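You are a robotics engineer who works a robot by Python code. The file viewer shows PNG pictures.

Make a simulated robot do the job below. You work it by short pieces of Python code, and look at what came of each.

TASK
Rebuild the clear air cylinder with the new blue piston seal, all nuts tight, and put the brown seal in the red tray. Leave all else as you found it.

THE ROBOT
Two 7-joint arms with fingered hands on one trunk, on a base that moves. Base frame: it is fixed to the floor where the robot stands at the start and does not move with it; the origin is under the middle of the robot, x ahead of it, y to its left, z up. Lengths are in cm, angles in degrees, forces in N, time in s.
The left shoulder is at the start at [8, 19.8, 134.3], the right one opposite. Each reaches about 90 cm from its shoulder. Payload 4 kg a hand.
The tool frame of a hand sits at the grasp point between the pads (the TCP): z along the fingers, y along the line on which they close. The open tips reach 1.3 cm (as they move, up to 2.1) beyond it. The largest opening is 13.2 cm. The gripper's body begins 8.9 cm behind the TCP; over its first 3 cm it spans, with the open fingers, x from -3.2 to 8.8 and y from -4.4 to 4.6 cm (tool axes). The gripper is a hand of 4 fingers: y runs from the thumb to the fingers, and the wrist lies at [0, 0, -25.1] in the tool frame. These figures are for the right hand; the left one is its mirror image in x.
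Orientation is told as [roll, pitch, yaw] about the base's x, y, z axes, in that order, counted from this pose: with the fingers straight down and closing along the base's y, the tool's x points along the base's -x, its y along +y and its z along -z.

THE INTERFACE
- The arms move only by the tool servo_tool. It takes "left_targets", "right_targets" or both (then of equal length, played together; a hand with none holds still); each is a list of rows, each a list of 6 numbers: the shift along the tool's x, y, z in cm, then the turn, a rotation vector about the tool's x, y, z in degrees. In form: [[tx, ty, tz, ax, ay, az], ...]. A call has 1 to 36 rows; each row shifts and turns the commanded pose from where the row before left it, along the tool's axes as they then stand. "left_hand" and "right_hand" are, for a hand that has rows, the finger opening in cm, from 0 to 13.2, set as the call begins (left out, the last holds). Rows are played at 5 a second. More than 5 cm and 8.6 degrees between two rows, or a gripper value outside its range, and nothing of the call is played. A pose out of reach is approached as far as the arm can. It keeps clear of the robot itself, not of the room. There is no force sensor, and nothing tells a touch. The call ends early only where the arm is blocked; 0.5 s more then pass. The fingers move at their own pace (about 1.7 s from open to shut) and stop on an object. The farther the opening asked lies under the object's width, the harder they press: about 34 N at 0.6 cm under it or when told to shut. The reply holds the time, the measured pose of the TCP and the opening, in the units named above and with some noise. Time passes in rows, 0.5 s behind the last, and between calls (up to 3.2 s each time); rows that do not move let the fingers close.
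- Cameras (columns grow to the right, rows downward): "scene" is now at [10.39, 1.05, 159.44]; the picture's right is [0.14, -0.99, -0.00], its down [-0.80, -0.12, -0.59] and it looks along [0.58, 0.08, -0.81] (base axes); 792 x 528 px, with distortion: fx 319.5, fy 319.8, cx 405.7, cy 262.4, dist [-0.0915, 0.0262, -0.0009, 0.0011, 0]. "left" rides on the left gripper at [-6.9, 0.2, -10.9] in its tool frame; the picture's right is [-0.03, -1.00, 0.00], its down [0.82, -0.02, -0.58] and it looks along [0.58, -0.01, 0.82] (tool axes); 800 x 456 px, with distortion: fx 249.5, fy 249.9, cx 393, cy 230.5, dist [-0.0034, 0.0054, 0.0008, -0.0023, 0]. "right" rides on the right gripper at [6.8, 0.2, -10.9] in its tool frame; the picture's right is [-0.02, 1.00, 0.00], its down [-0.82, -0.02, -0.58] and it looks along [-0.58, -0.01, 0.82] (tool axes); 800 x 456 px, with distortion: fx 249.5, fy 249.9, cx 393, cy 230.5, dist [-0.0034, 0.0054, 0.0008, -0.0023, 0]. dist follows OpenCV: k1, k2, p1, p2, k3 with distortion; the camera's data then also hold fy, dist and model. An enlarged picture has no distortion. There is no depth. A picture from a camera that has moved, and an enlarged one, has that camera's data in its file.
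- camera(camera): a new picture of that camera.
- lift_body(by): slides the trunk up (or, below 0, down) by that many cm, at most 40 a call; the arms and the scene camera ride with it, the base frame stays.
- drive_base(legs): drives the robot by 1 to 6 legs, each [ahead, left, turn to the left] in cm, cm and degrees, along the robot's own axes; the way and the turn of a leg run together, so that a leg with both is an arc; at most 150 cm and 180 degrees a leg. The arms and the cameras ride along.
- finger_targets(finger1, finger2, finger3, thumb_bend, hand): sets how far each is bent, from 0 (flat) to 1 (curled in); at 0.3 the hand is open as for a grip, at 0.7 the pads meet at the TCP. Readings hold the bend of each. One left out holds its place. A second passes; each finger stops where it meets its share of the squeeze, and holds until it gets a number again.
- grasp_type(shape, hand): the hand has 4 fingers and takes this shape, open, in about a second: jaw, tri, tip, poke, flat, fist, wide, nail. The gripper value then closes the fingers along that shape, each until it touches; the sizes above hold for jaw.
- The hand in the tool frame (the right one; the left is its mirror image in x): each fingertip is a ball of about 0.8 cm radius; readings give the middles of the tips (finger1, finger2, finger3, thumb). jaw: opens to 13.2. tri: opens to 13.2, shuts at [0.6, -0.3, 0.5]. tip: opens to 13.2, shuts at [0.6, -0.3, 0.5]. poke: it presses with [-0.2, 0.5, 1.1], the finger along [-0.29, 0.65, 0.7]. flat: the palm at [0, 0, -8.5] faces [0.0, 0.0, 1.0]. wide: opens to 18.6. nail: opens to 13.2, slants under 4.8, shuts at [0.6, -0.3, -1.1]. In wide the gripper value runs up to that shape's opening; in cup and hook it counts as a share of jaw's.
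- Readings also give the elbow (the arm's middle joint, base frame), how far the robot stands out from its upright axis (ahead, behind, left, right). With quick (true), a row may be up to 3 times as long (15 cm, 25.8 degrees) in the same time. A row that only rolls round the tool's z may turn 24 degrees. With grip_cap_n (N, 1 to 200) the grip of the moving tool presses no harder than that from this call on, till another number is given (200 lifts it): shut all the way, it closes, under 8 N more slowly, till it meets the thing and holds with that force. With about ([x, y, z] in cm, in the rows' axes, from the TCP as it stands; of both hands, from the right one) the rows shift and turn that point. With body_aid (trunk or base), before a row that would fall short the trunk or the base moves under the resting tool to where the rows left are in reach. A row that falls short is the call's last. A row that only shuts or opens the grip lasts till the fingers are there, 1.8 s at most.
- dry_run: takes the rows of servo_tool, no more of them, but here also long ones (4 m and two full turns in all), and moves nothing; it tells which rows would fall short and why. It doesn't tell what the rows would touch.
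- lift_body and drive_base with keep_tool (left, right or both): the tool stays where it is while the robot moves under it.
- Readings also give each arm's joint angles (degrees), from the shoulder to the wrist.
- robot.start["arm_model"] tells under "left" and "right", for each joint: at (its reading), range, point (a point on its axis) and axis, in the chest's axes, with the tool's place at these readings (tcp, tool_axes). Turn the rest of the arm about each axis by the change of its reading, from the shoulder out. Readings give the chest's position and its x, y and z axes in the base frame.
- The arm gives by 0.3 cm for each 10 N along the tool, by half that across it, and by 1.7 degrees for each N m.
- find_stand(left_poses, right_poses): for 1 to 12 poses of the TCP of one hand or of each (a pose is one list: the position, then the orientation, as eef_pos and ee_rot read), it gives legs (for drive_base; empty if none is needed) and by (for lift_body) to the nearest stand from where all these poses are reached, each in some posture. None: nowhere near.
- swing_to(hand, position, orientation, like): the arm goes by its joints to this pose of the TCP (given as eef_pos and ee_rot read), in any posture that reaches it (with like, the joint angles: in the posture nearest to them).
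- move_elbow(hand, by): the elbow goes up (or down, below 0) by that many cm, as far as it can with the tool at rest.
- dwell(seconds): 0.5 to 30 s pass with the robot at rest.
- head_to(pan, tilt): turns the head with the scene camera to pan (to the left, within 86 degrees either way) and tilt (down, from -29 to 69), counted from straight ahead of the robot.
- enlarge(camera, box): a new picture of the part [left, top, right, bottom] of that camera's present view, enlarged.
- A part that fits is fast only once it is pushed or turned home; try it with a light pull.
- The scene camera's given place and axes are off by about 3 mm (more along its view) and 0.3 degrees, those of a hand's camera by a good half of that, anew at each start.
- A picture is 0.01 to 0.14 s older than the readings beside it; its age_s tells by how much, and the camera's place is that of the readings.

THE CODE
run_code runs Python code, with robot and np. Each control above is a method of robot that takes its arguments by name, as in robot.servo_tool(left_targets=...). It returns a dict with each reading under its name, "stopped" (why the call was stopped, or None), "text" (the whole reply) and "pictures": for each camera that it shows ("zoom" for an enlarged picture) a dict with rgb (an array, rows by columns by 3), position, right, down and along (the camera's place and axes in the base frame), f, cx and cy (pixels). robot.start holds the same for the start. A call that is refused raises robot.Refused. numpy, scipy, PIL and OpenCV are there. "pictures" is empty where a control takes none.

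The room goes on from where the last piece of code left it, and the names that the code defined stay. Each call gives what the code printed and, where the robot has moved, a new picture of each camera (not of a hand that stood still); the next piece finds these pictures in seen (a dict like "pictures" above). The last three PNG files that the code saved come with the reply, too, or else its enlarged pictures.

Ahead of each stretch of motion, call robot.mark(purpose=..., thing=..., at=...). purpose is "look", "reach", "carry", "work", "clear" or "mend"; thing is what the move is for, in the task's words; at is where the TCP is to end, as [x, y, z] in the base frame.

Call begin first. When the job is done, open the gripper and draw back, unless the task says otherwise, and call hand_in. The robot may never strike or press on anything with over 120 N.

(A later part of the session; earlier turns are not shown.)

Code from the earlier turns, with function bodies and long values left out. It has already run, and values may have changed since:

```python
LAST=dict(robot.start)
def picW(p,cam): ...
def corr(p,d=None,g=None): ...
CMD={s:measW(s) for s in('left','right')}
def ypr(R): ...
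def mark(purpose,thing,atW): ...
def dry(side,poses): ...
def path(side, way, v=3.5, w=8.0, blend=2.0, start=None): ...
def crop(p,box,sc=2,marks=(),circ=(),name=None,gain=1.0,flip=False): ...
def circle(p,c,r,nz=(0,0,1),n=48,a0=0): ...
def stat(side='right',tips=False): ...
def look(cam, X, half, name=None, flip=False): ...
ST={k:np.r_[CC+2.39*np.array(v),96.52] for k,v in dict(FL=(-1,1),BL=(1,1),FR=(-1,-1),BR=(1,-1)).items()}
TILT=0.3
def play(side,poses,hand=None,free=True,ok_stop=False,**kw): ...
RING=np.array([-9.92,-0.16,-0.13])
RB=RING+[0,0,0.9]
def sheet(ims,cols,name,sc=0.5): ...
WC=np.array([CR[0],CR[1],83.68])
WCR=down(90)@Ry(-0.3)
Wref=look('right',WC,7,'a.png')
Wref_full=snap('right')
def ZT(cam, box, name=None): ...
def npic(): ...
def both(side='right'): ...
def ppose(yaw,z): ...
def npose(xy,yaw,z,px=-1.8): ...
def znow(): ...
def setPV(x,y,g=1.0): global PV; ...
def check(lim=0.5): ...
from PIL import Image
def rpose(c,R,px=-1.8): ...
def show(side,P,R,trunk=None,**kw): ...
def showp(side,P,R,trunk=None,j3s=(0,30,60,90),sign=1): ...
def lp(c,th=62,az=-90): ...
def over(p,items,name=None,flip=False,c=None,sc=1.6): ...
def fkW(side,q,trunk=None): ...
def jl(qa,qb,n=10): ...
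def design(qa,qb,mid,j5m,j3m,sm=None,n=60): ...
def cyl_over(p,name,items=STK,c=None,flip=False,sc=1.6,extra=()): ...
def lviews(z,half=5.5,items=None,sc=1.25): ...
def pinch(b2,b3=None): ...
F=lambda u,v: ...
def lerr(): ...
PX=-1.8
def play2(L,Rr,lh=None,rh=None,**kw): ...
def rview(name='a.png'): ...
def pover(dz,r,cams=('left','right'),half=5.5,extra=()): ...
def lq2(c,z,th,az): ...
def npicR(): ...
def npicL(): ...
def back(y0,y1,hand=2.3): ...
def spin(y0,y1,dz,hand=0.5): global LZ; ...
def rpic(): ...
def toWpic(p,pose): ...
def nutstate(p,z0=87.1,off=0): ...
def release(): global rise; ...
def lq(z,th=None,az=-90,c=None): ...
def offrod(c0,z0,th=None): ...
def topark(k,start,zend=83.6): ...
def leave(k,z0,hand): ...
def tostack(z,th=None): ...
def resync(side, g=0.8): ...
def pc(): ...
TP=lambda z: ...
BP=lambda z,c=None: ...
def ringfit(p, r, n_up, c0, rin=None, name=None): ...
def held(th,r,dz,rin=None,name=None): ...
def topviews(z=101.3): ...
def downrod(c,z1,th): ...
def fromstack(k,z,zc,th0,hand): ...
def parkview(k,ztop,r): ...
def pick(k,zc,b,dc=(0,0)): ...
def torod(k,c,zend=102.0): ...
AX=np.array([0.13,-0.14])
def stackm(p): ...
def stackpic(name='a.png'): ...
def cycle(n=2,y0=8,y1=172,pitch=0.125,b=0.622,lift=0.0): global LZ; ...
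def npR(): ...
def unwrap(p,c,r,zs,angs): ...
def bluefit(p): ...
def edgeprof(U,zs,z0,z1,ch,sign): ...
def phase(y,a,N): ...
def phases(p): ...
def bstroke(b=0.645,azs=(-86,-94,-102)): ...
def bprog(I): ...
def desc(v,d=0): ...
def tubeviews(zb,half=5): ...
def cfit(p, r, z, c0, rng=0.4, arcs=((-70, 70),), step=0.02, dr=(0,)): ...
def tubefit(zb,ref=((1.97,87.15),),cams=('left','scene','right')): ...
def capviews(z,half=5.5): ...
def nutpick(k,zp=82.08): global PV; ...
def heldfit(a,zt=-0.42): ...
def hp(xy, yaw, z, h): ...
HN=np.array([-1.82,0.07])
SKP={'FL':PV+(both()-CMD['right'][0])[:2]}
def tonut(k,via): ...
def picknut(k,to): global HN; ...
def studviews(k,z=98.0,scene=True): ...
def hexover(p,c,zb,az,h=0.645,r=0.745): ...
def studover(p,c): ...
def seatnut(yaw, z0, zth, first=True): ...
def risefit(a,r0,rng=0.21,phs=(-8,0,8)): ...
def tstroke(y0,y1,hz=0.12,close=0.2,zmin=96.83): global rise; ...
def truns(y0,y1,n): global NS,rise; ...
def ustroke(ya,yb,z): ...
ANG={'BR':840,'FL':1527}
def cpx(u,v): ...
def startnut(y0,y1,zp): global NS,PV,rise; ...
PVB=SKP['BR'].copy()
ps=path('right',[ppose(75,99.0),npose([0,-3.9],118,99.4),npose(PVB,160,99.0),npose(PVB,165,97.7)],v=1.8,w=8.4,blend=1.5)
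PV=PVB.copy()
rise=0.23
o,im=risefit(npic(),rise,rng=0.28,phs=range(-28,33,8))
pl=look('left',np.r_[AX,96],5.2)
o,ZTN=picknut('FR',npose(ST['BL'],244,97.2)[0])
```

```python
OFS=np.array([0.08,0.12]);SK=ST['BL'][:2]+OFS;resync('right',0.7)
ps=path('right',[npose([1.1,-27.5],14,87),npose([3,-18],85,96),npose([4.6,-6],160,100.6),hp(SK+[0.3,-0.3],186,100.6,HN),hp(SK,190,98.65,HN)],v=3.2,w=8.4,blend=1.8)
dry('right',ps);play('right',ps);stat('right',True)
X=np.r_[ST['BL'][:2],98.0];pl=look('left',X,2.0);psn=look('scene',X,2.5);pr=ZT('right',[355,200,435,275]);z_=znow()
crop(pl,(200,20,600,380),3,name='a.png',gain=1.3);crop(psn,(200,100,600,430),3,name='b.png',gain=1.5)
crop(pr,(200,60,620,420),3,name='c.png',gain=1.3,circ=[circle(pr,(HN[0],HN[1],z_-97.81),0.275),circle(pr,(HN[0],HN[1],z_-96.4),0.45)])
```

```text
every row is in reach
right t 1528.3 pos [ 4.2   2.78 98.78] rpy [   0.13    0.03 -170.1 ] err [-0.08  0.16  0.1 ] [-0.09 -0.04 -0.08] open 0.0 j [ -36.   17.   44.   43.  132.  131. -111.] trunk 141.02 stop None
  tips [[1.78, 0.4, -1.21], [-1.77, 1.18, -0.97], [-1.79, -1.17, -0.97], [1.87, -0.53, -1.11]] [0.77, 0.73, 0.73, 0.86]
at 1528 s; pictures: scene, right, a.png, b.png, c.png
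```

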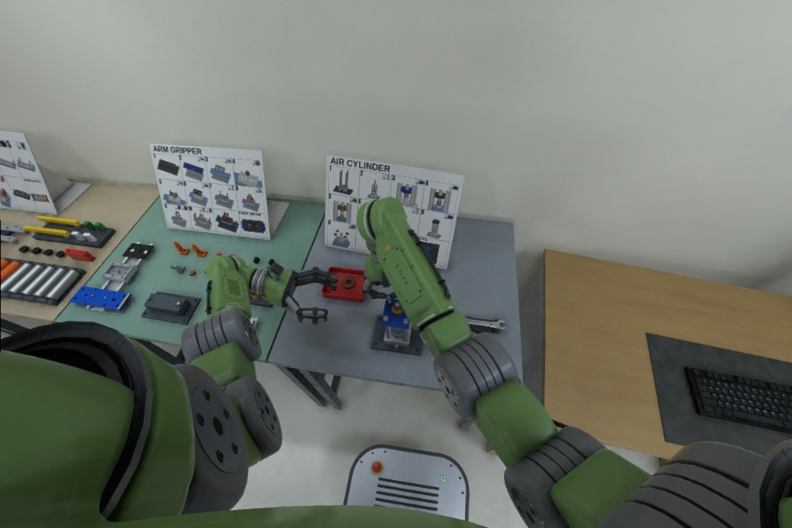

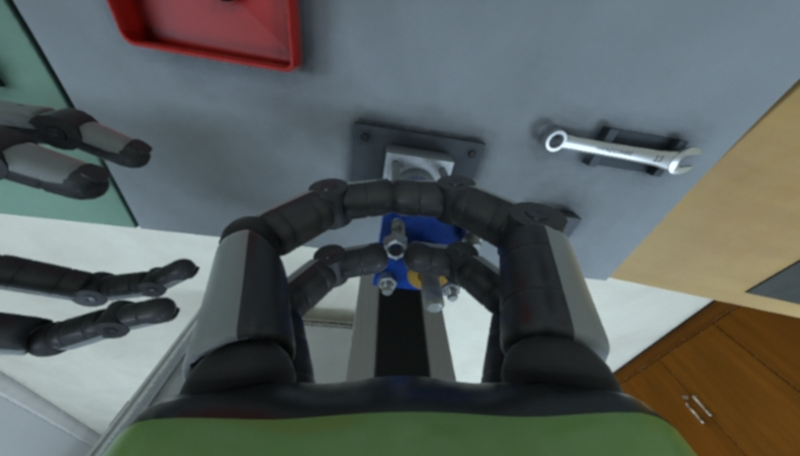

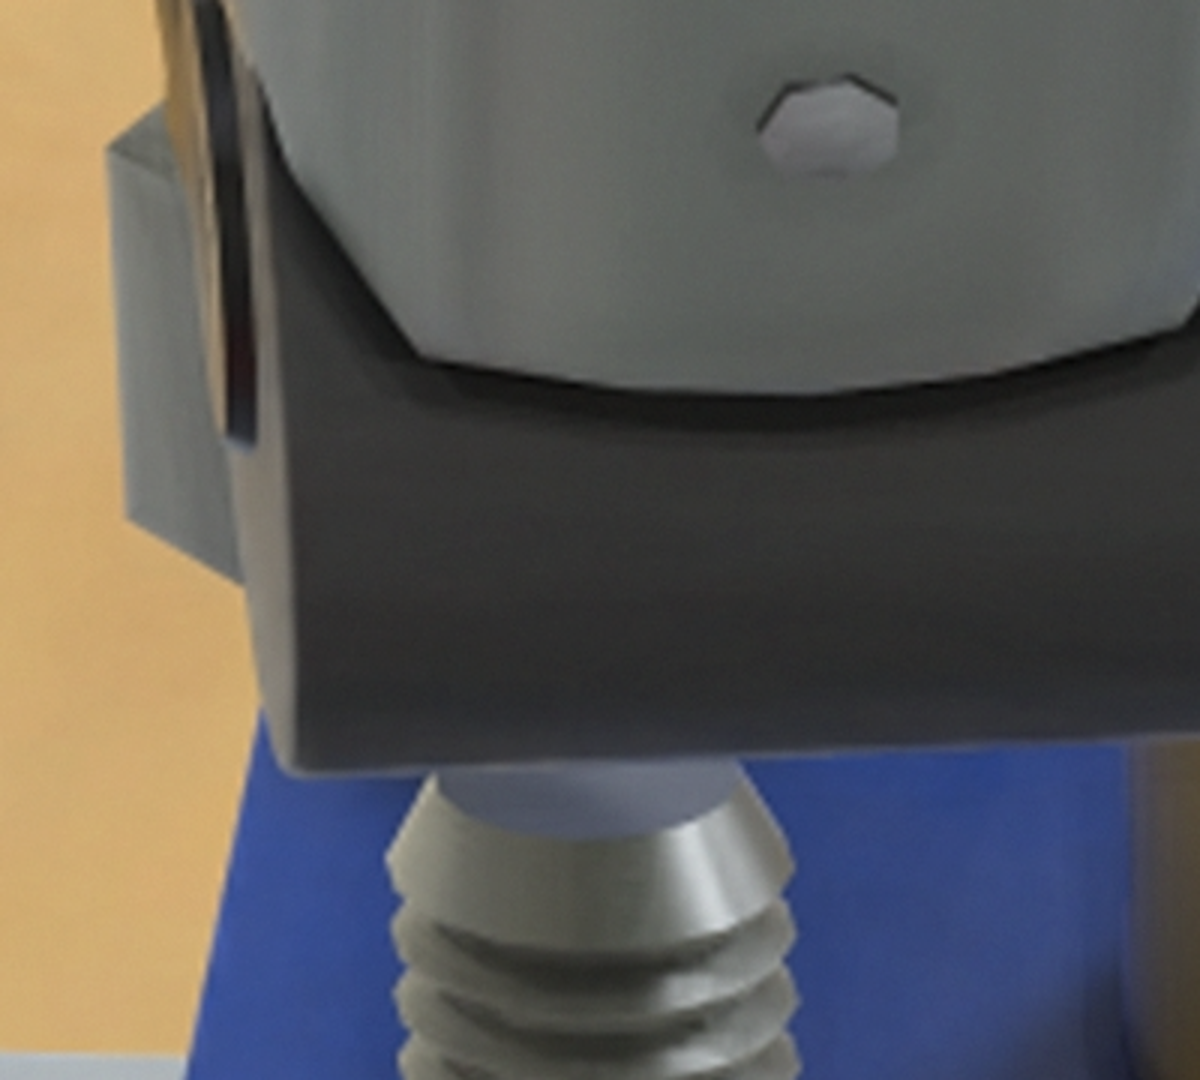

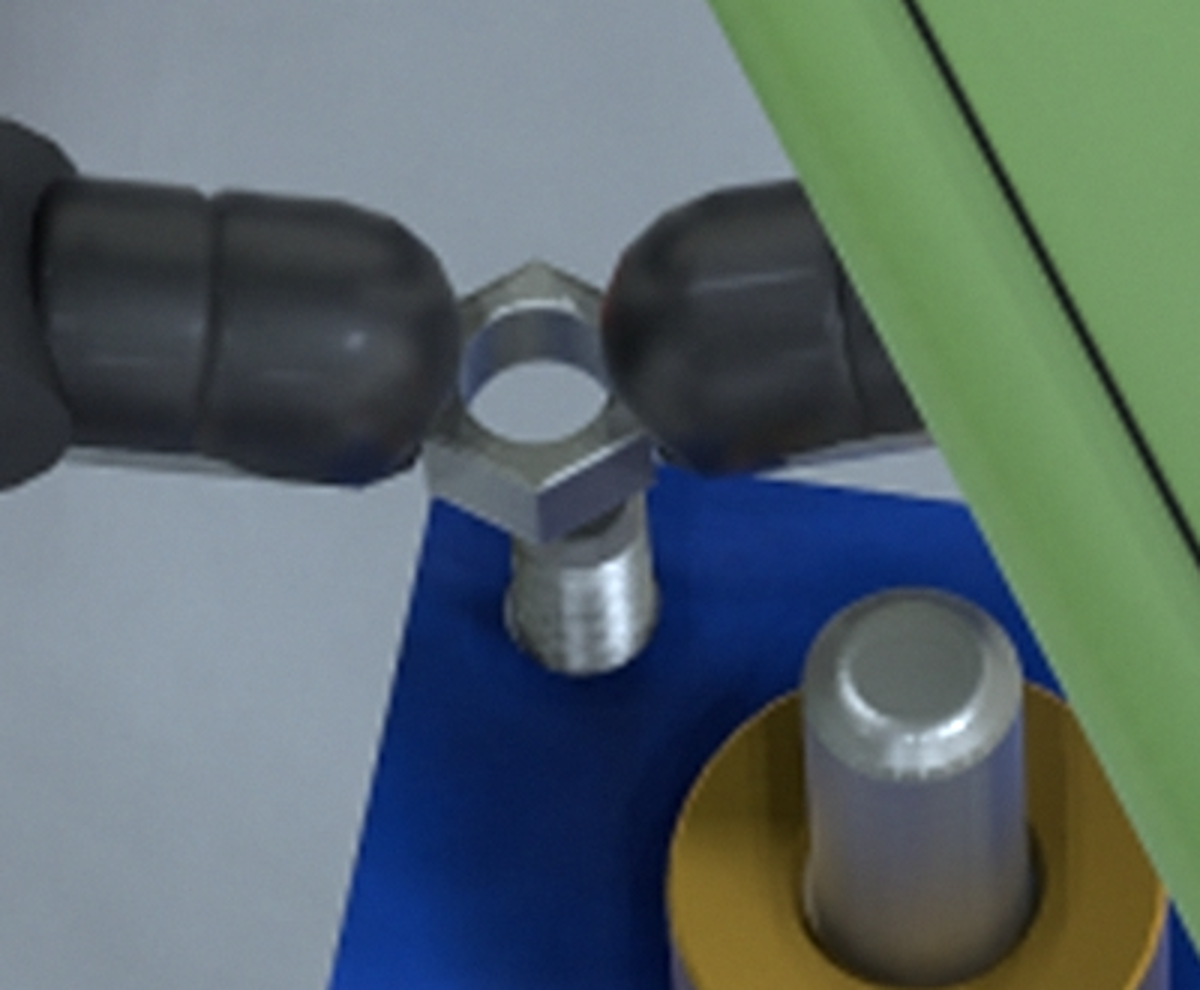

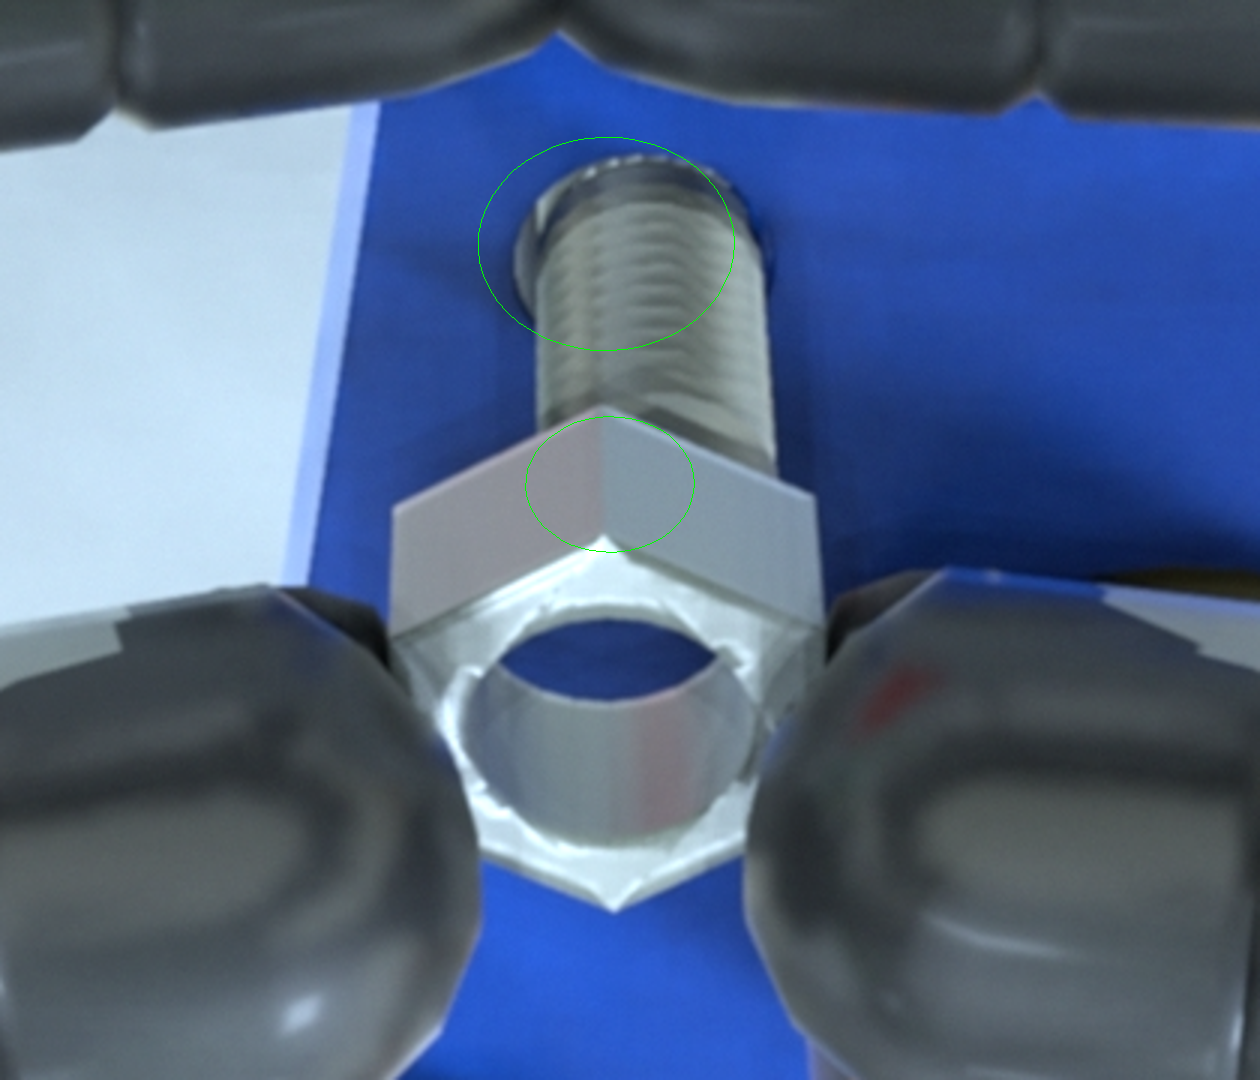

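```python
SK=SK+np.array([-0.11,-0.195])
play('right',[hp(SK,190,98.45,HN)],free=False)
e,a0=seatnut(190,98.06,97.2)
psn=look('scene',np.r_[ST['BL'][:2],97.6],2.5);crop(psn,(200,100,600,430),2,name='a.png',gain=1.5)
```

```text
in [0.11 0.06 0.1 ]
at 1530 s; pictures: scene, right, b.png, a.png
```

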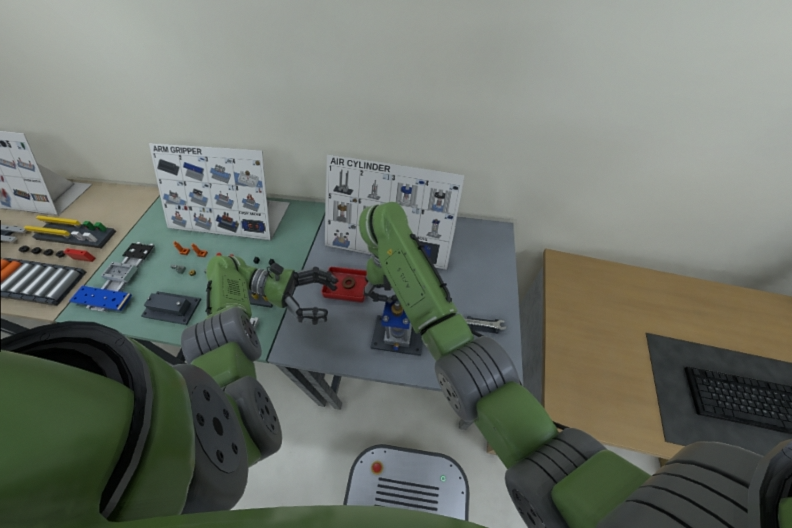

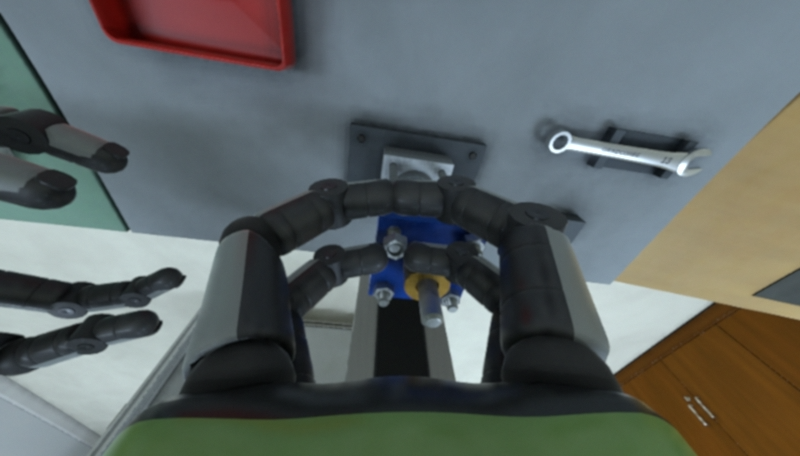

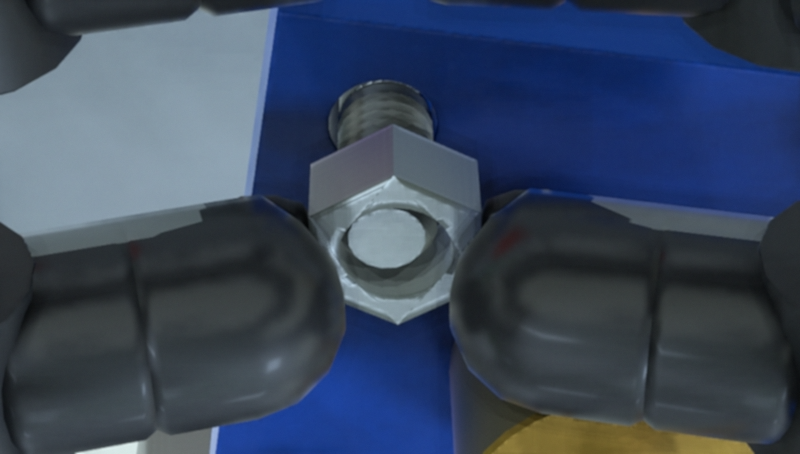

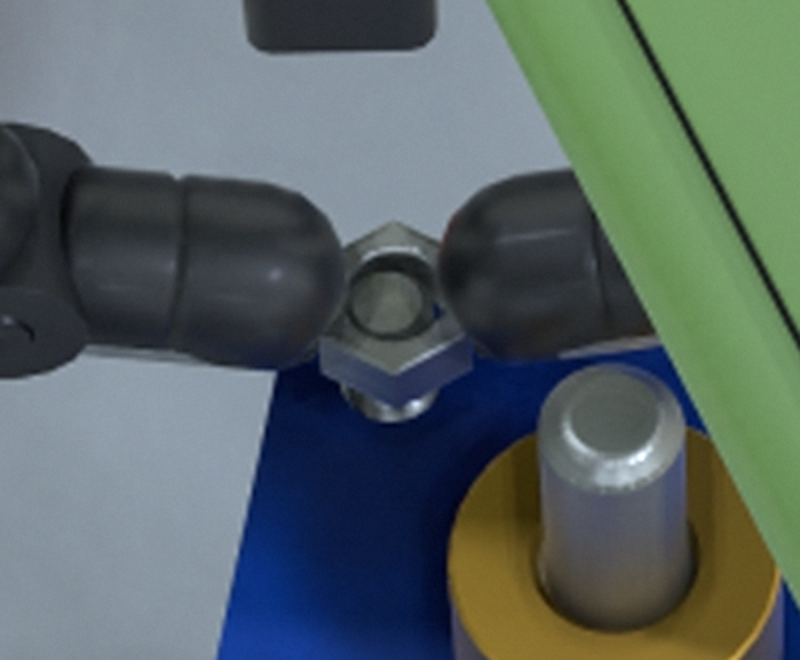

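```python
SK=SK+np.array([0.0,0.06])
ps=[hp(SK,y,z,HN) for y,z in zip((208,226,244),(97.52,97.44,97.38))]
play('right',ps,free=False,quick=True);print(check(),LAST['right_joint angles'])
o=startnut(244,184,97.1)
o=truns(244,184,7)
```

```text
[ 0.15  0.02 -0.03] [-38.0, 14.7, 49.6, 35.9, 136.3, 124.6, -159.9]
[0.12 0.12 0.16]
[0.15 0.13 0.17]
start [ 0.86 -1.8   0.06  0.39  0.36  0.69]
2 fit [ 0.85 -1.76 -0.06  1.5   0.33  0.65] model 0.35 [0.07 0.18 0.12] [ 1.18 -1.18]
3 fit [ 0.85 -1.8   0.06  1.24  0.31  0.66] model 0.33 [-0.03  0.06  0.04] [ 1.05 -1.2 ]
4 fit [ 0.85 -1.79 -0.04  1.5   0.29  0.68] model 0.31 [-0.04  0.11  0.17] [ 1.26 -1.2 ]
5 fit [ 0.84 -1.78  0.04  0.51  0.25  0.75] model 0.29 [-0.    0.05  0.11] [ 1.07 -1.17]
6 fit [ 0.84 -1.73  0.05  0.23  0.25  0.91] model 0.26 [-0.1   0.14  0.13] [ 1.22 -1.21]
7 fit [ 0.83 -1.73  0.04  1.37  0.21  0.94] model 0.23 [0.02 0.1  0.11] [ 1.18 -1.23]
8 fit [ 0.82 -1.89 -0.06  1.01  0.19  0.94] model 0.21 [-0.07  0.06  0.05] [ 1.16 -1.13]
t 1564.9 PV [2.45 2.13] trunk 141.12
at 1565 s; pictures: scene, right, b.png, a.png
```

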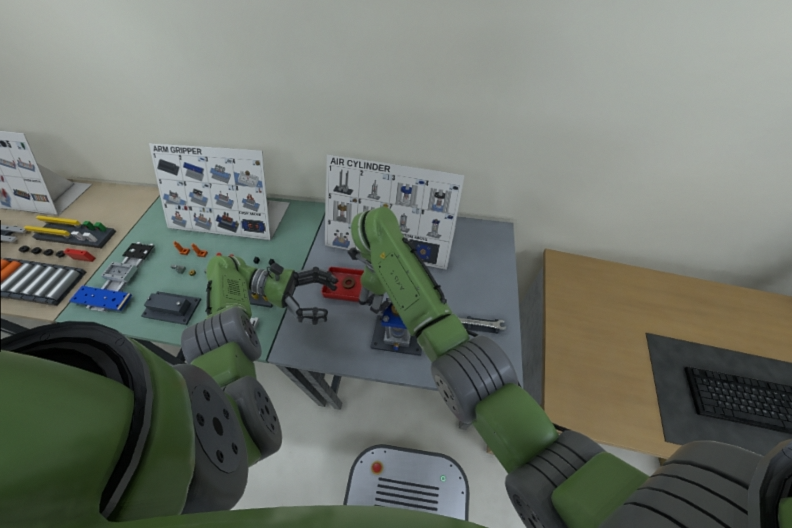

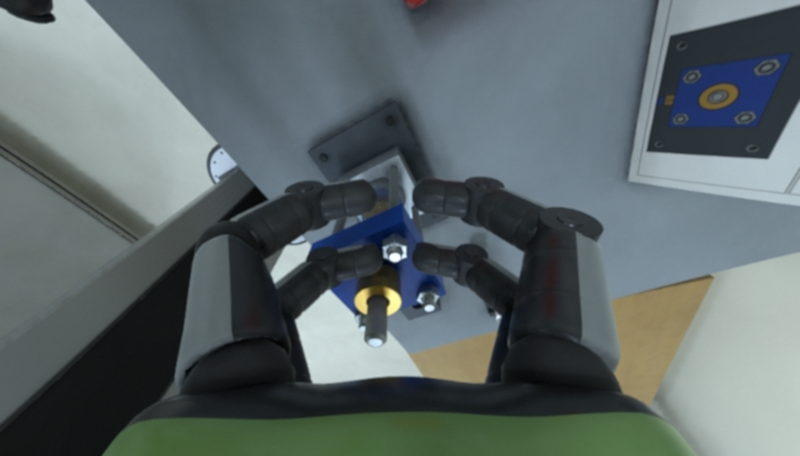

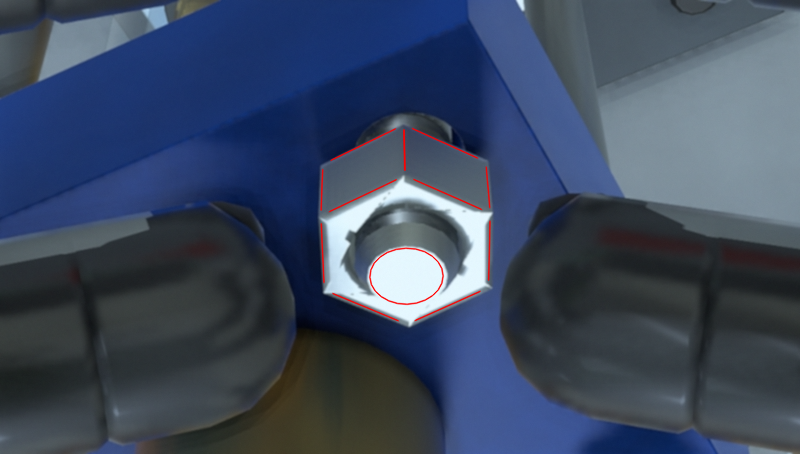

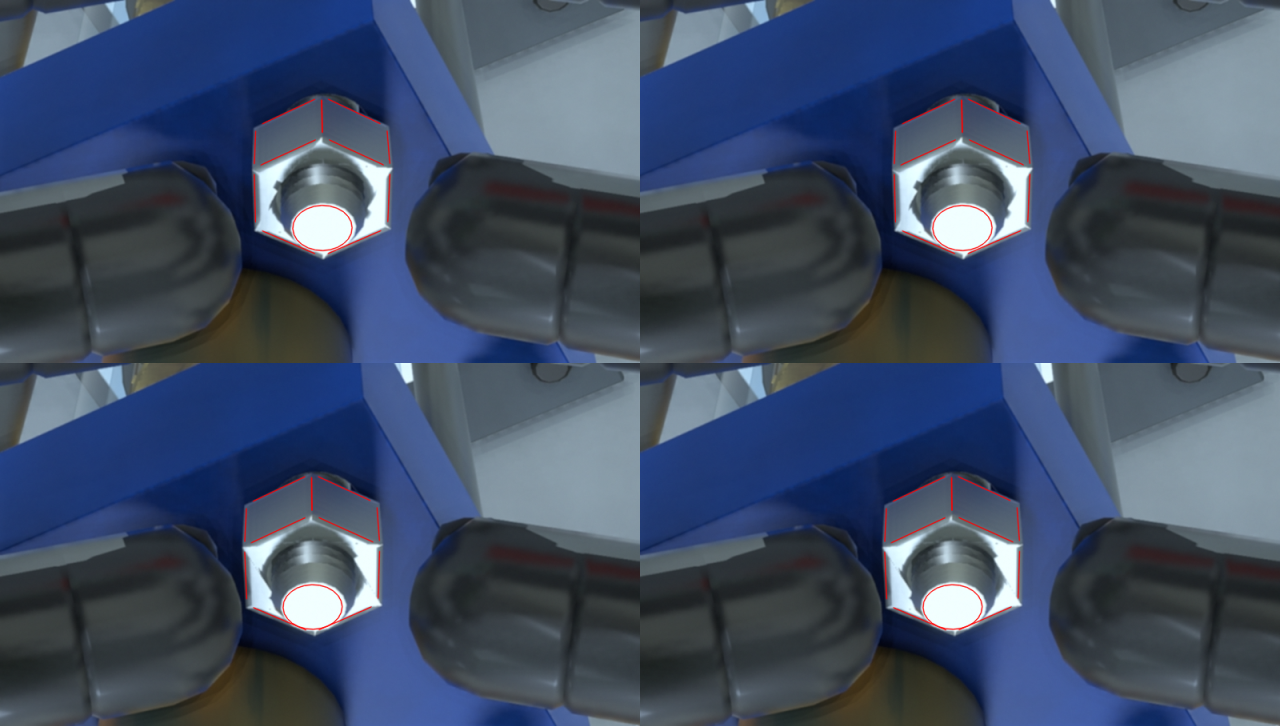

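```python
o=truns(244,184,18)
```

```text
9 fit [ 0.83 -1.79  0.06  0.85  0.18  0.98] model 0.18 [-0.    0.18  0.12] [ 1.07 -1.24]
10 fit [ 0.8  -1.73  0.04  0.78  0.17  0.99] model 0.16 [-0.01  0.04  0.09] [ 1.09 -1.19]
11 fit [ 0.76 -1.84  0.02 -0.22  0.13  0.99] model 0.14 [-0.05  0.06  0.13] [ 1.07 -1.25]
12 fit [ 0.76 -1.78 -0.05 -1.3   0.11  0.84] model 0.12 [-0.03  0.11  0.08] [ 1.13 -1.28]
13 fit [ 0.76 -1.8   0.   -1.49  0.08  0.79] model 0.09 [-0.06  0.05  0.16] [ 1.06 -1.32]
14 fit [ 0.78 -1.83  0.07  1.67  0.08  0.96] model 0.07 [0.01 0.06 0.01] [ 1.06 -1.24]
15 fit [ 0.75 -1.79  0.06  1.35  0.05  0.89] model 0.05 [-0.05  0.12  0.1 ] [ 1.07 -1.26]
16 fit [ 0.73 -1.78 -0.02  1.8   0.03  0.87] model 0.03 [-0.07  0.04  0.13] [ 1.09 -1.16]
17 fit [ 0.73 -1.81 -0.01 -0.4   0.    0.9 ] model 0.01 [-0.08  0.06  0.14] [ 1.1  -1.19]
18 fit [ 0.73 -1.8  -0.07  0.79 -0.02  0.92] model -0.01 [-0.02  0.13  0.1 ] [ 1.1 -1.3]
19 fit [ 0.72 -1.79  0.02  0.33 -0.05  0.9 ] model -0.04 [-0.09  0.08  0.02] [ 1.06 -1.19]
20 fit [ 0.73 -1.78  0.04  0.68 -0.06  0.98] model -0.06 [-0.1   0.11  0.06] [ 1.03 -1.23]
21 fit [ 0.73 -1.79  0.1   0.25 -0.08  0.87] model -0.08 [-0.04  0.02  0.03] [ 1.09 -1.18]
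22 fit [ 0.72 -1.84 -0.02  0.02 -0.11  0.93] model -0.1 [-0.16  0.23  0.1 ] [ 1.05 -1.21]
23 fit [ 0.73 -1.85  0.    0.17 -0.13  0.91] model -0.12 [-0.09  0.06  0.04] [ 1.11 -1.23]
24 fit [ 0.72 -1.72 -0.04  0.39 -0.14  0.91] model -0.12 [-0.13  0.09 -0.07] [ 1.09 -1.31]
25 fit [ 0.72 -1.76 -0.01 -0.56 -0.14  0.92] model -0.12 [-0.16 -0.01  0.03] [ 1.08 -1.25]
26 fit [ 0.78 -1.7   0.06 -9.31 -0.14  0.97] model -0.12 [-0.13  0.07  0.11] [ 1.25 -1.31]
nut lags
t 1642.2 PV [2.57 2.17] trunk 141.2
at 1642 s; pictures: scene, a.png
```

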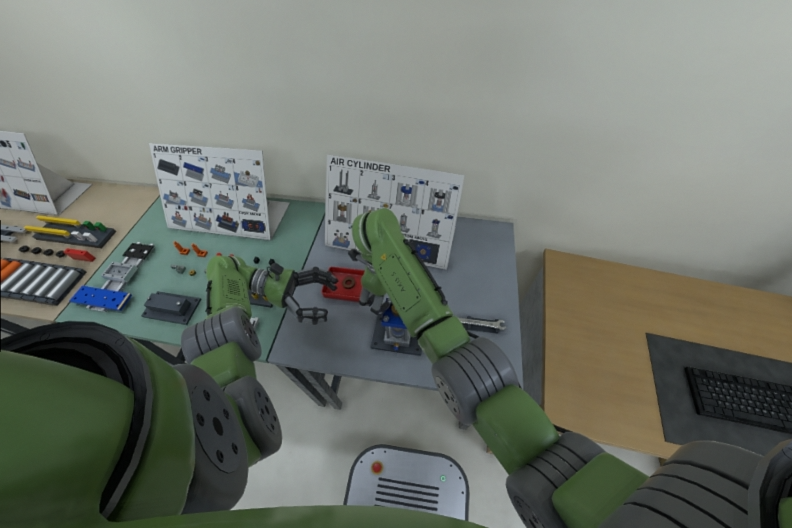

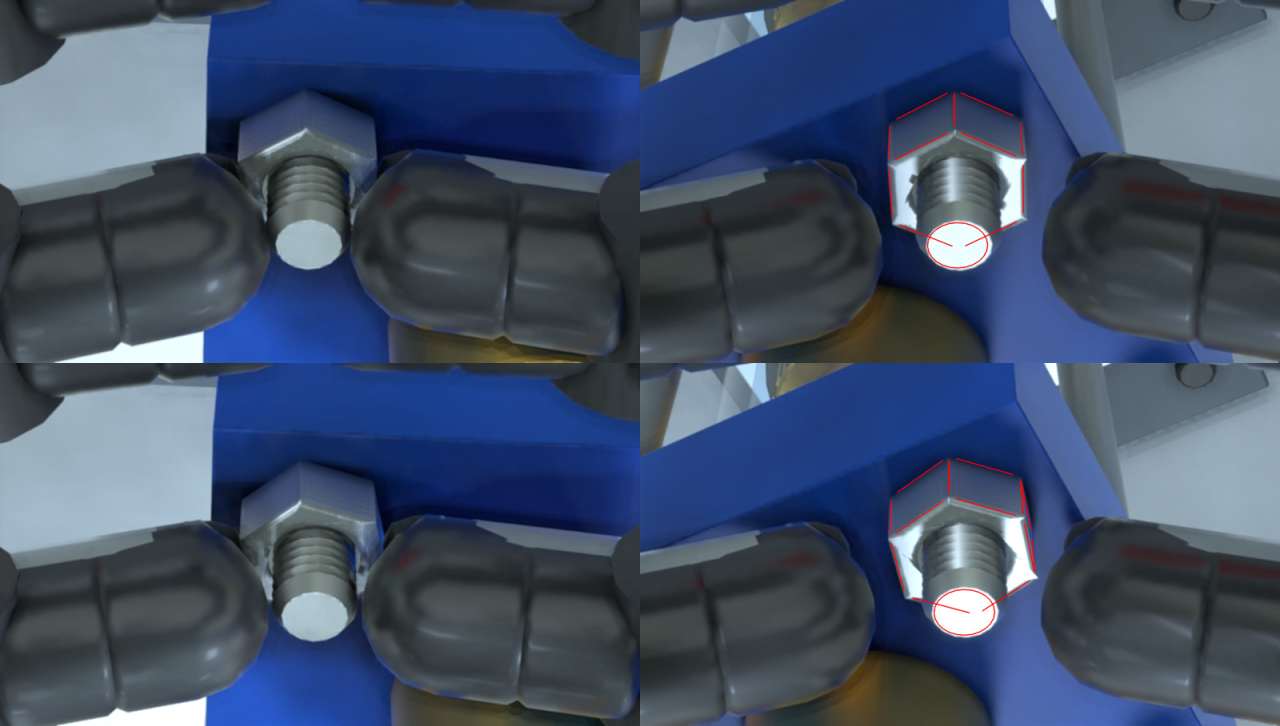

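```python
ANG['BL']=1551;NPH={'BL':(244+9.3+0.5)%60,'BR':(165+3.2+0.5)%60};SKP['BL']=PV+(both()-CMD['right'][0])[:2]*0.7
resync('right',0.7);PVF=SKP['FR'].copy()
mark('reach','nut',npose(PVF,75,96.75)[0])
ps=path('right',[ppose(240,99.5),npose([1.8,1.5],208,102.1),npose([-1.5,-1.8],112,102.1),npose(PVF,76,99.6),npose(PVF,75,97.6)],v=2.5,w=8.4,blend=1.6)
dry('right',ps);play('right',ps,hand=1.7,free=False);stat('right');PV=PVF.copy();rise=0.0
o,im=risefit(npic(),-0.02,rng=0.28,phs=range(-28,33,8));print(np.round(o,2));Image.fromarray(im).save('b.png')
assert o[0]>0.6 and abs((o[3]+30)%60-30)<6 and abs(o[1]-PX)<0.35
setPV(o[1],o[2],0.8);NS=24
def snug(y0,y1):
    mark('work','nut',ppose(y1,96.73)[0])
    play('right',[ppose(y0,z) for z in(97.1,96.78)],hand=1.5,free=False)
    o=truns(y0,y1,1);assert abs(o[3])<5
    z=CMD['right'][0][2]
    play('right',[ppose(y0,z)]*3+[ppose(y,z) for y in np.linspace(y0,y1,4)[1:]],hand=0.2,free=False,quick=True);print(check(),LAST['right_fingertips'][1:3]);a1=npic()
    play('right',[ppose(y1,z),ppose(y1,z+0.3)],hand=1.6,free=False)
    o,im=risefit(npic(),-0.02,rng=0.21,phs=range(-28,33,8));print('end',np.round(o,2));sheet([a1['rgb'],im],2,'c.png',0.8);return o
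o=snug(75,15);NPH['FR']=(15-o[3]+0.5)%60;ANG['FR']=1560+o[3]-0.5;print(NPH,ANG)
```

```text
every row is in reach
right t 1647.3 pos [-2.75 -4.06 97.69] rpy [ 0.17  0.07 74.69] err [0.01 0.09 0.09] [-0.02  0.19 -0.31] open 1.65 j [-34.   0.  36.  78. 115. 154. -15.] trunk 141.44 stop None
[ 0.75 -1.74 -0.01 -2.52 -0.15  0.91]
25 fit [ 0.73 -1.79  0.02 -1.65 -0.15  0.99] model -0.12 [0.06 0.02 0.08] [ 1.07 -1.25]
t 1652.1 PV [-2.31 -2.47] trunk 141.44
[-0.02  0.12  0.11] [[-1.83, 1.24, -1.04], [-1.85, -1.28, -0.97]]
end [  0.79  -1.97  -0.07 -21.84  -0.13   0.98]
{'BL': 13.800000000000011, 'BR': 48.69999999999999, 'FR': np.float64(37.343987688761025)} {'BR': 1556, 'FL': 1440, 'FR': np.float64(1537.656012311239), 'BL': 1551}
at 1656 s; pictures: scene, right, b.png, a.png, c.png
```

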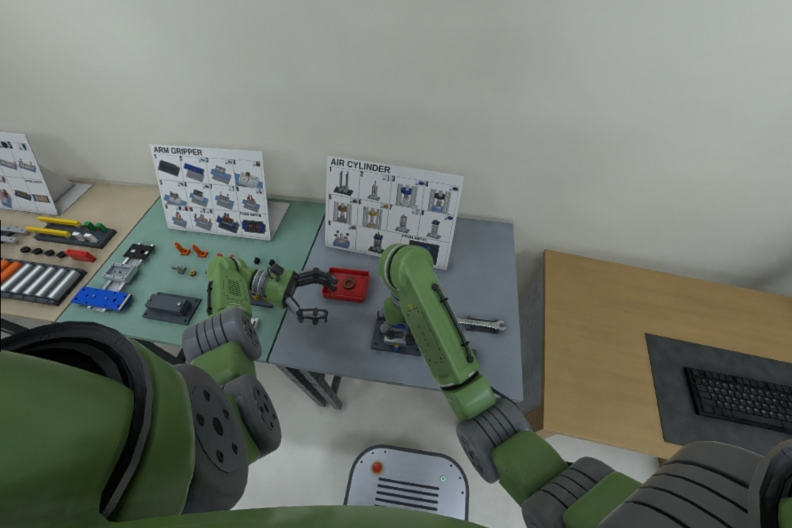

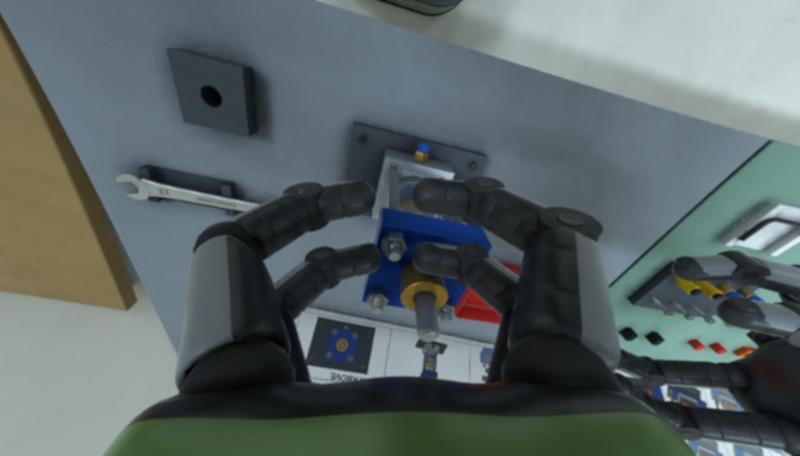

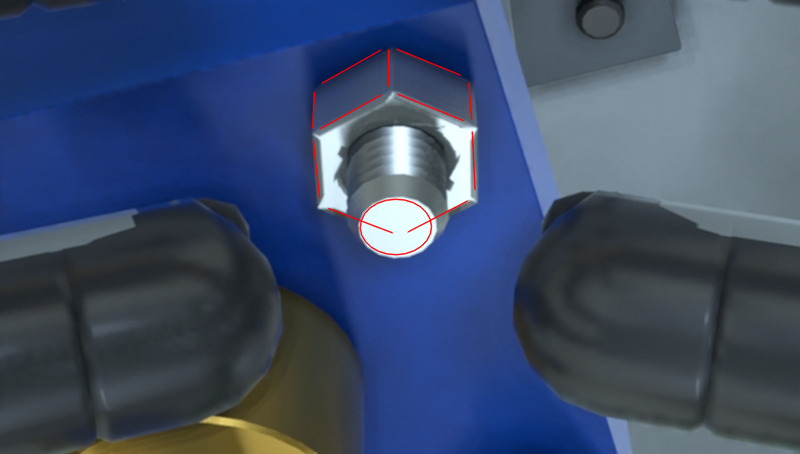

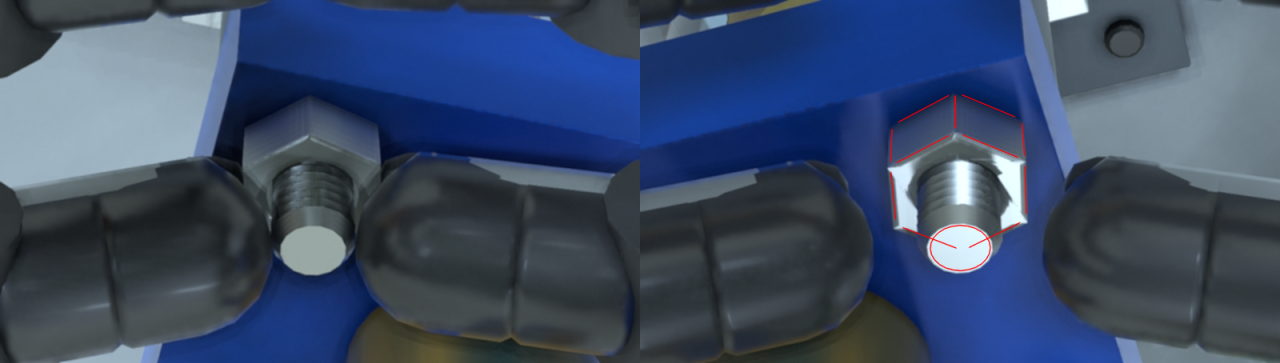

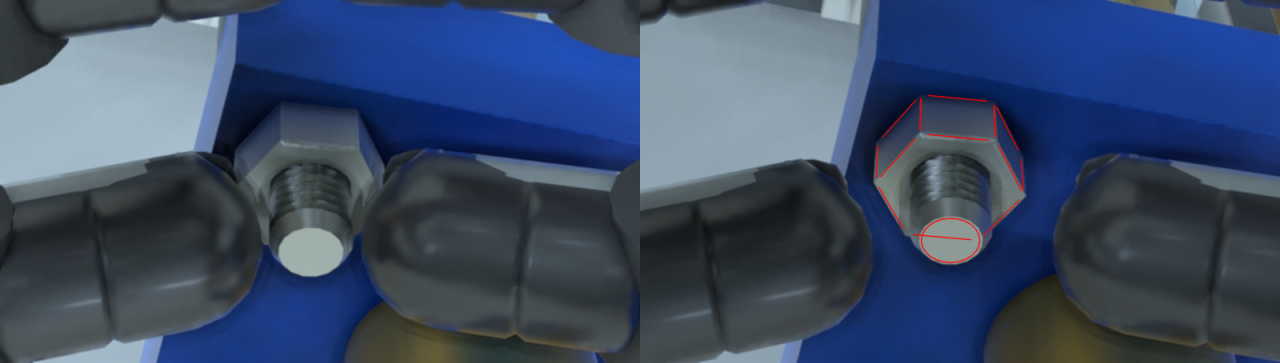

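```python
SKP['FR']=PV+(both()-CMD['right'][0])[:2]*0.7
resync('right',0.7);PVF=SKP['FL'].copy()
mark('reach','nut',npose(PVF,-15,96.75)[0])
ps=path('right',[ppose(15,98.9),npose([-2.9,-0.15],0,99.3),npose(PVF,-15,98.9),npose(PVF,-15,97.6)],v=1.5,w=8.4,blend=1.4)
dry('right',ps);play('right',ps,hand=1.7,free=False);stat('right');PV=PVF.copy();rise=0.0
o,im=risefit(npic(),-0.02,rng=0.28,phs=range(-28,33,8));print(np.round(o,2));Image.fromarray(im).save('b.png')
assert o[0]>0.55 and abs((o[3]+30)%60-30)<6 and abs(o[1]-PX)<0.35
setPV(o[1],o[2],0.8);NS=24
o=snug(-15,-75);NPH['FL']=(-75-o[3]+0.5)%60;ANG['FL']=1560+o[3]-0.5;print(NPH,ANG)
SKP['FL']=PV+(both()-CMD['right'][0])[:2]*0.7;print(SKP)
```

```text
every row is in reach
right t 1658.0 pos [-3.92  2.7  97.74] rpy [ -0.04   0.23 -15.11] err [-0.04 -0.04  0.14] [ 0.02  0.23 -0.11] open 1.64 j [-42.  17.  12.  86. 112. 157.  80.] trunk 141.44 stop None
[ 0.72 -1.82  0.03 -1.31 -0.13  0.95]
25 fit [ 0.79 -1.75  0.02  0.32 -0.12  0.94] model -0.12 [ 0.04 -0.16 -0.03] [ 1.06 -1.3 ]
t 1662.8 PV [-2.12  2.3 ] trunk 141.57
[-0.04 -0.2   0.09] [[-1.78, 1.13, -0.98], [-1.84, -1.35, -0.89]]
end [  0.72  -1.99  -0.15 -13.26  -0.1    0.84]
{'BL': 13.800000000000011, 'BR': 48.69999999999999, 'FR': np.float64(37.343987688761025), 'FL': np.float64(58.75637125751528)} {'BR': 1556, 'FL': np.float64(1546.2436287424848), 'FR': np.float64(1537.656012311239), 'BL': 1551}
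{'FL': array([-2.06,  2.32]), 'BR': array([ 2.41, -2.55]), 'FR': array([-2.35, -2.43]), 'BL': array([2.51, 2.19])}
at 1667 s; pictures: scene, right, b.png, a.png, c.png
```

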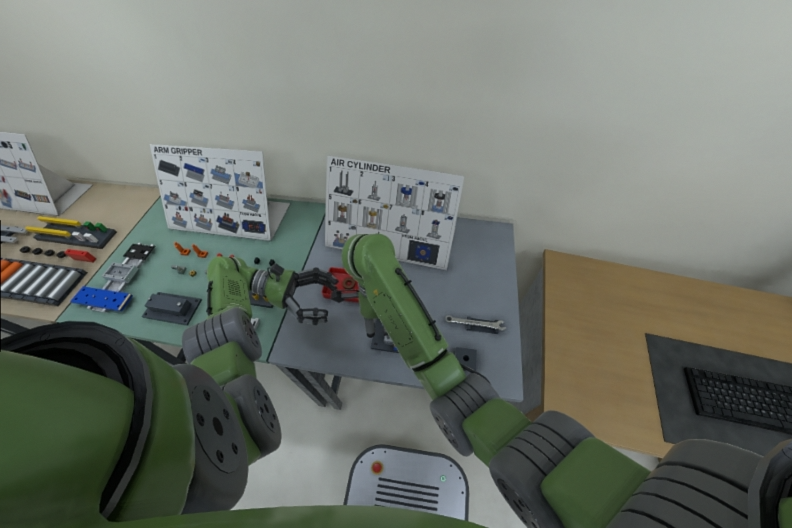

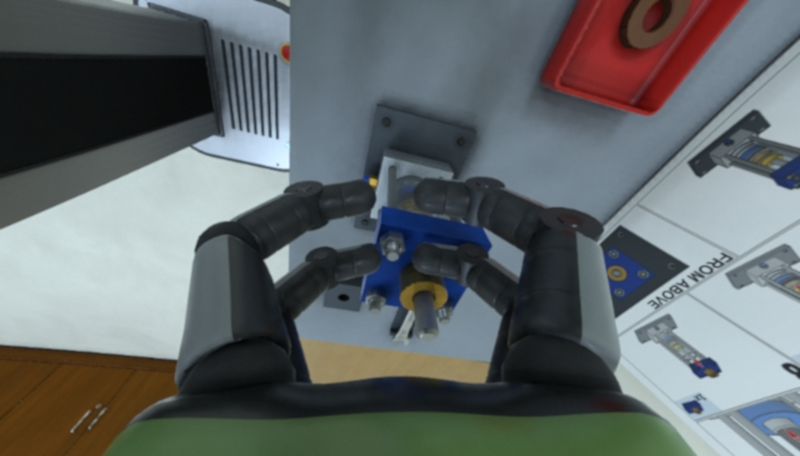

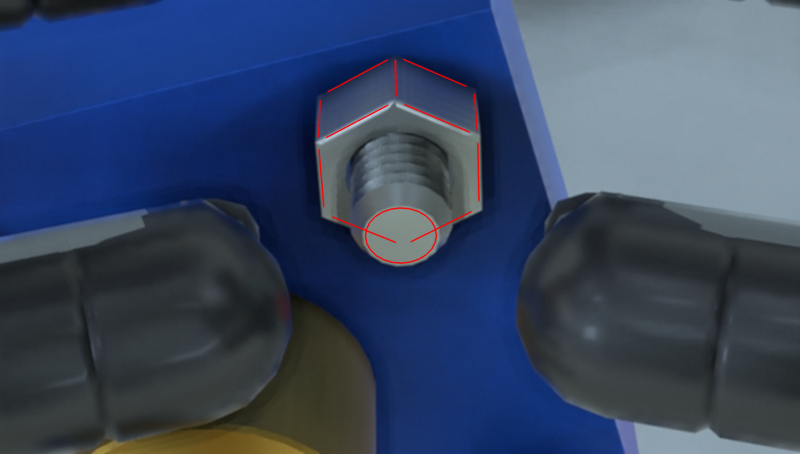

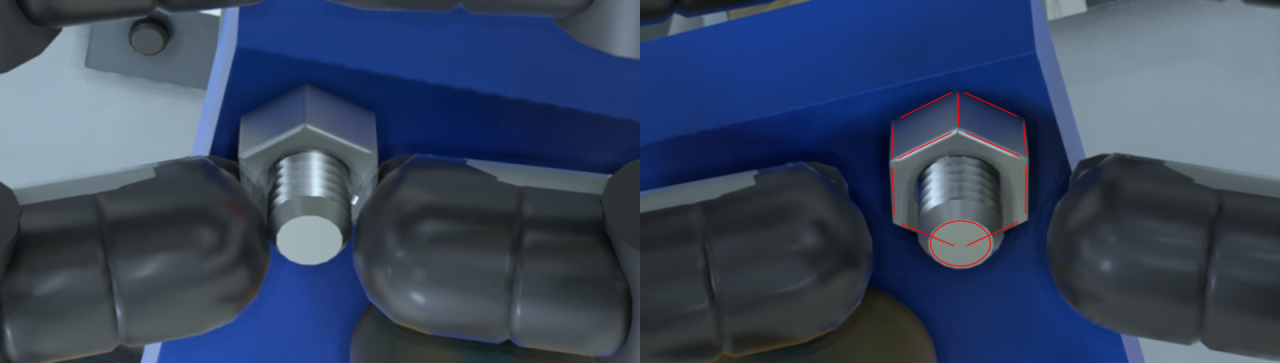

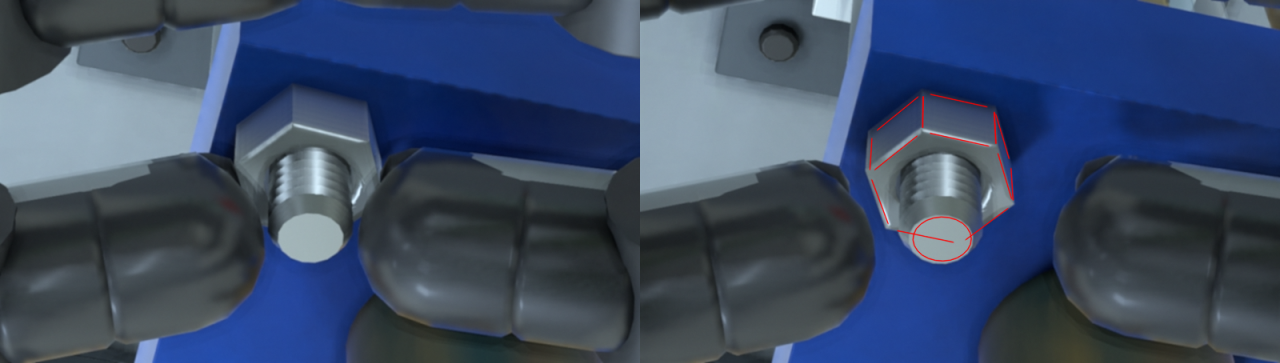

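```python
print(WC,ypr(WCR),WCR)
Image.fromarray(Wref['rgb']).save('a.png');Image.fromarray(Wref_full['rgb']).save('b.png');print(Wref['f'],Wref['cx'],Wref['cy'],Wref['position'])
```

```text
[  6.47 -23.75  83.68] [ 0.  -0.3 90. ] [[-0.   -1.    0.  ]
 [-1.    0.    0.01]
 [-0.01  0.   -1.  ]]
734.6 392.3 258.4 [  6.38 -30.93  94.56]
at 1667 s; pictures: a.png, b.png
```

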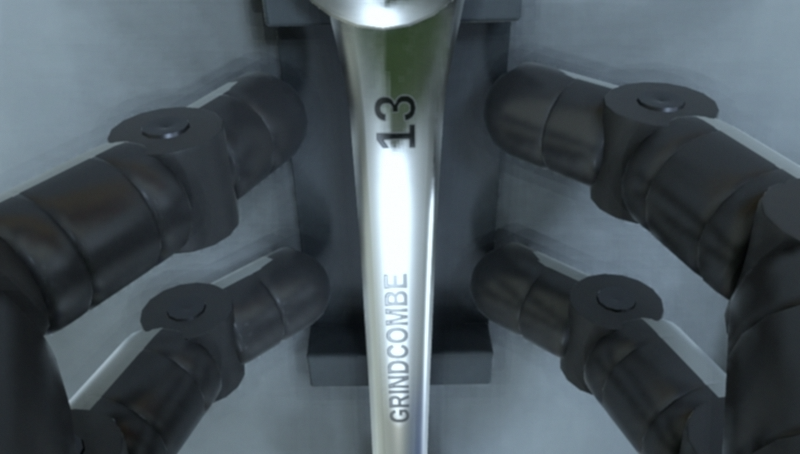

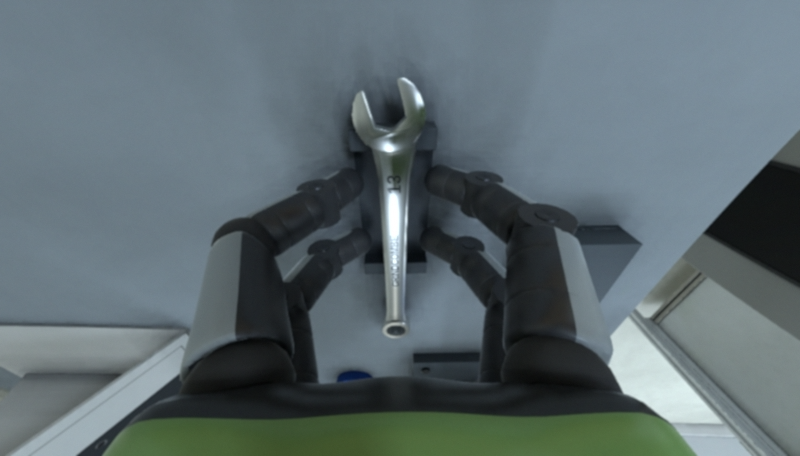

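```python
import inspect
stat('right',True);stat('left')
print(PV,PX,WC,ypr(WCR),RING,RB,TILT,NPH,SKP,ST)
p=corr(picW(robot.camera(camera='scene')['pictures']['scene'],'scene'));Image.fromarray(p['rgb']).save('a.png')
look('scene',np.array([3,-21,84]),14,'b.png')
Image.fromarray(Wref['rgb']).save('c.png')
```

```text
right t 1666.6 pos [-2.44  3.99 97.03] rpy [ -0.03   0.06 -74.96] err [ 0.15 -0.05 -0.01] [0.05 0.04 0.04] open 1.61 j [-42.  25.   2.  87. 117. 152. 144.] trunk 141.41 stop None
  tips [[1.88, 1.63, -1.1], [-1.8, 1.63, -1.06], [-1.8, -1.61, -1.11], [1.83, -1.61, -1.1]] [0.71, 0.71, 0.71, 0.55]
left t 1666.6 pos [ 0.31 17.56 97.92] rpy [ -0.08 -75.2  -89.94] err [0.01 0.09 0.01] [-0.15  0.02 -0.01] open 7.2 j [  39.   19.   36.   15.  134. -164.   41.] trunk 141.41 stop None
[-2.12  2.3 ] -1.8 [  6.47 -23.75  83.68] [ 0.  -0.3 90. ] [-9.92 -0.16 -0.13] [-9.92 -0.16  0.77] 0.3 {'BL': 13.800000000000011, 'BR': 48.69999999999999, 'FR': np.float64(37.343987688761025), 'FL': np.float64(58.75637125751528)} {'FL': array([-2.06,  2.32]), 'BR': array([ 2.41, -2.55]), 'FR': array([-2.35, -2.43]), 'BL': array([2.51, 2.19])} {'FL': array([-2.35,  2.13, 96.52]), 'BL': array([ 2.43,  2.13, 96.52]), 'FR': array([-2.35, -2.65, 96.52]), 'BR': array([ 2.43, -2.65, 96.52])}
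at 1667 s; pictures: a.png, b.png, c.png
```

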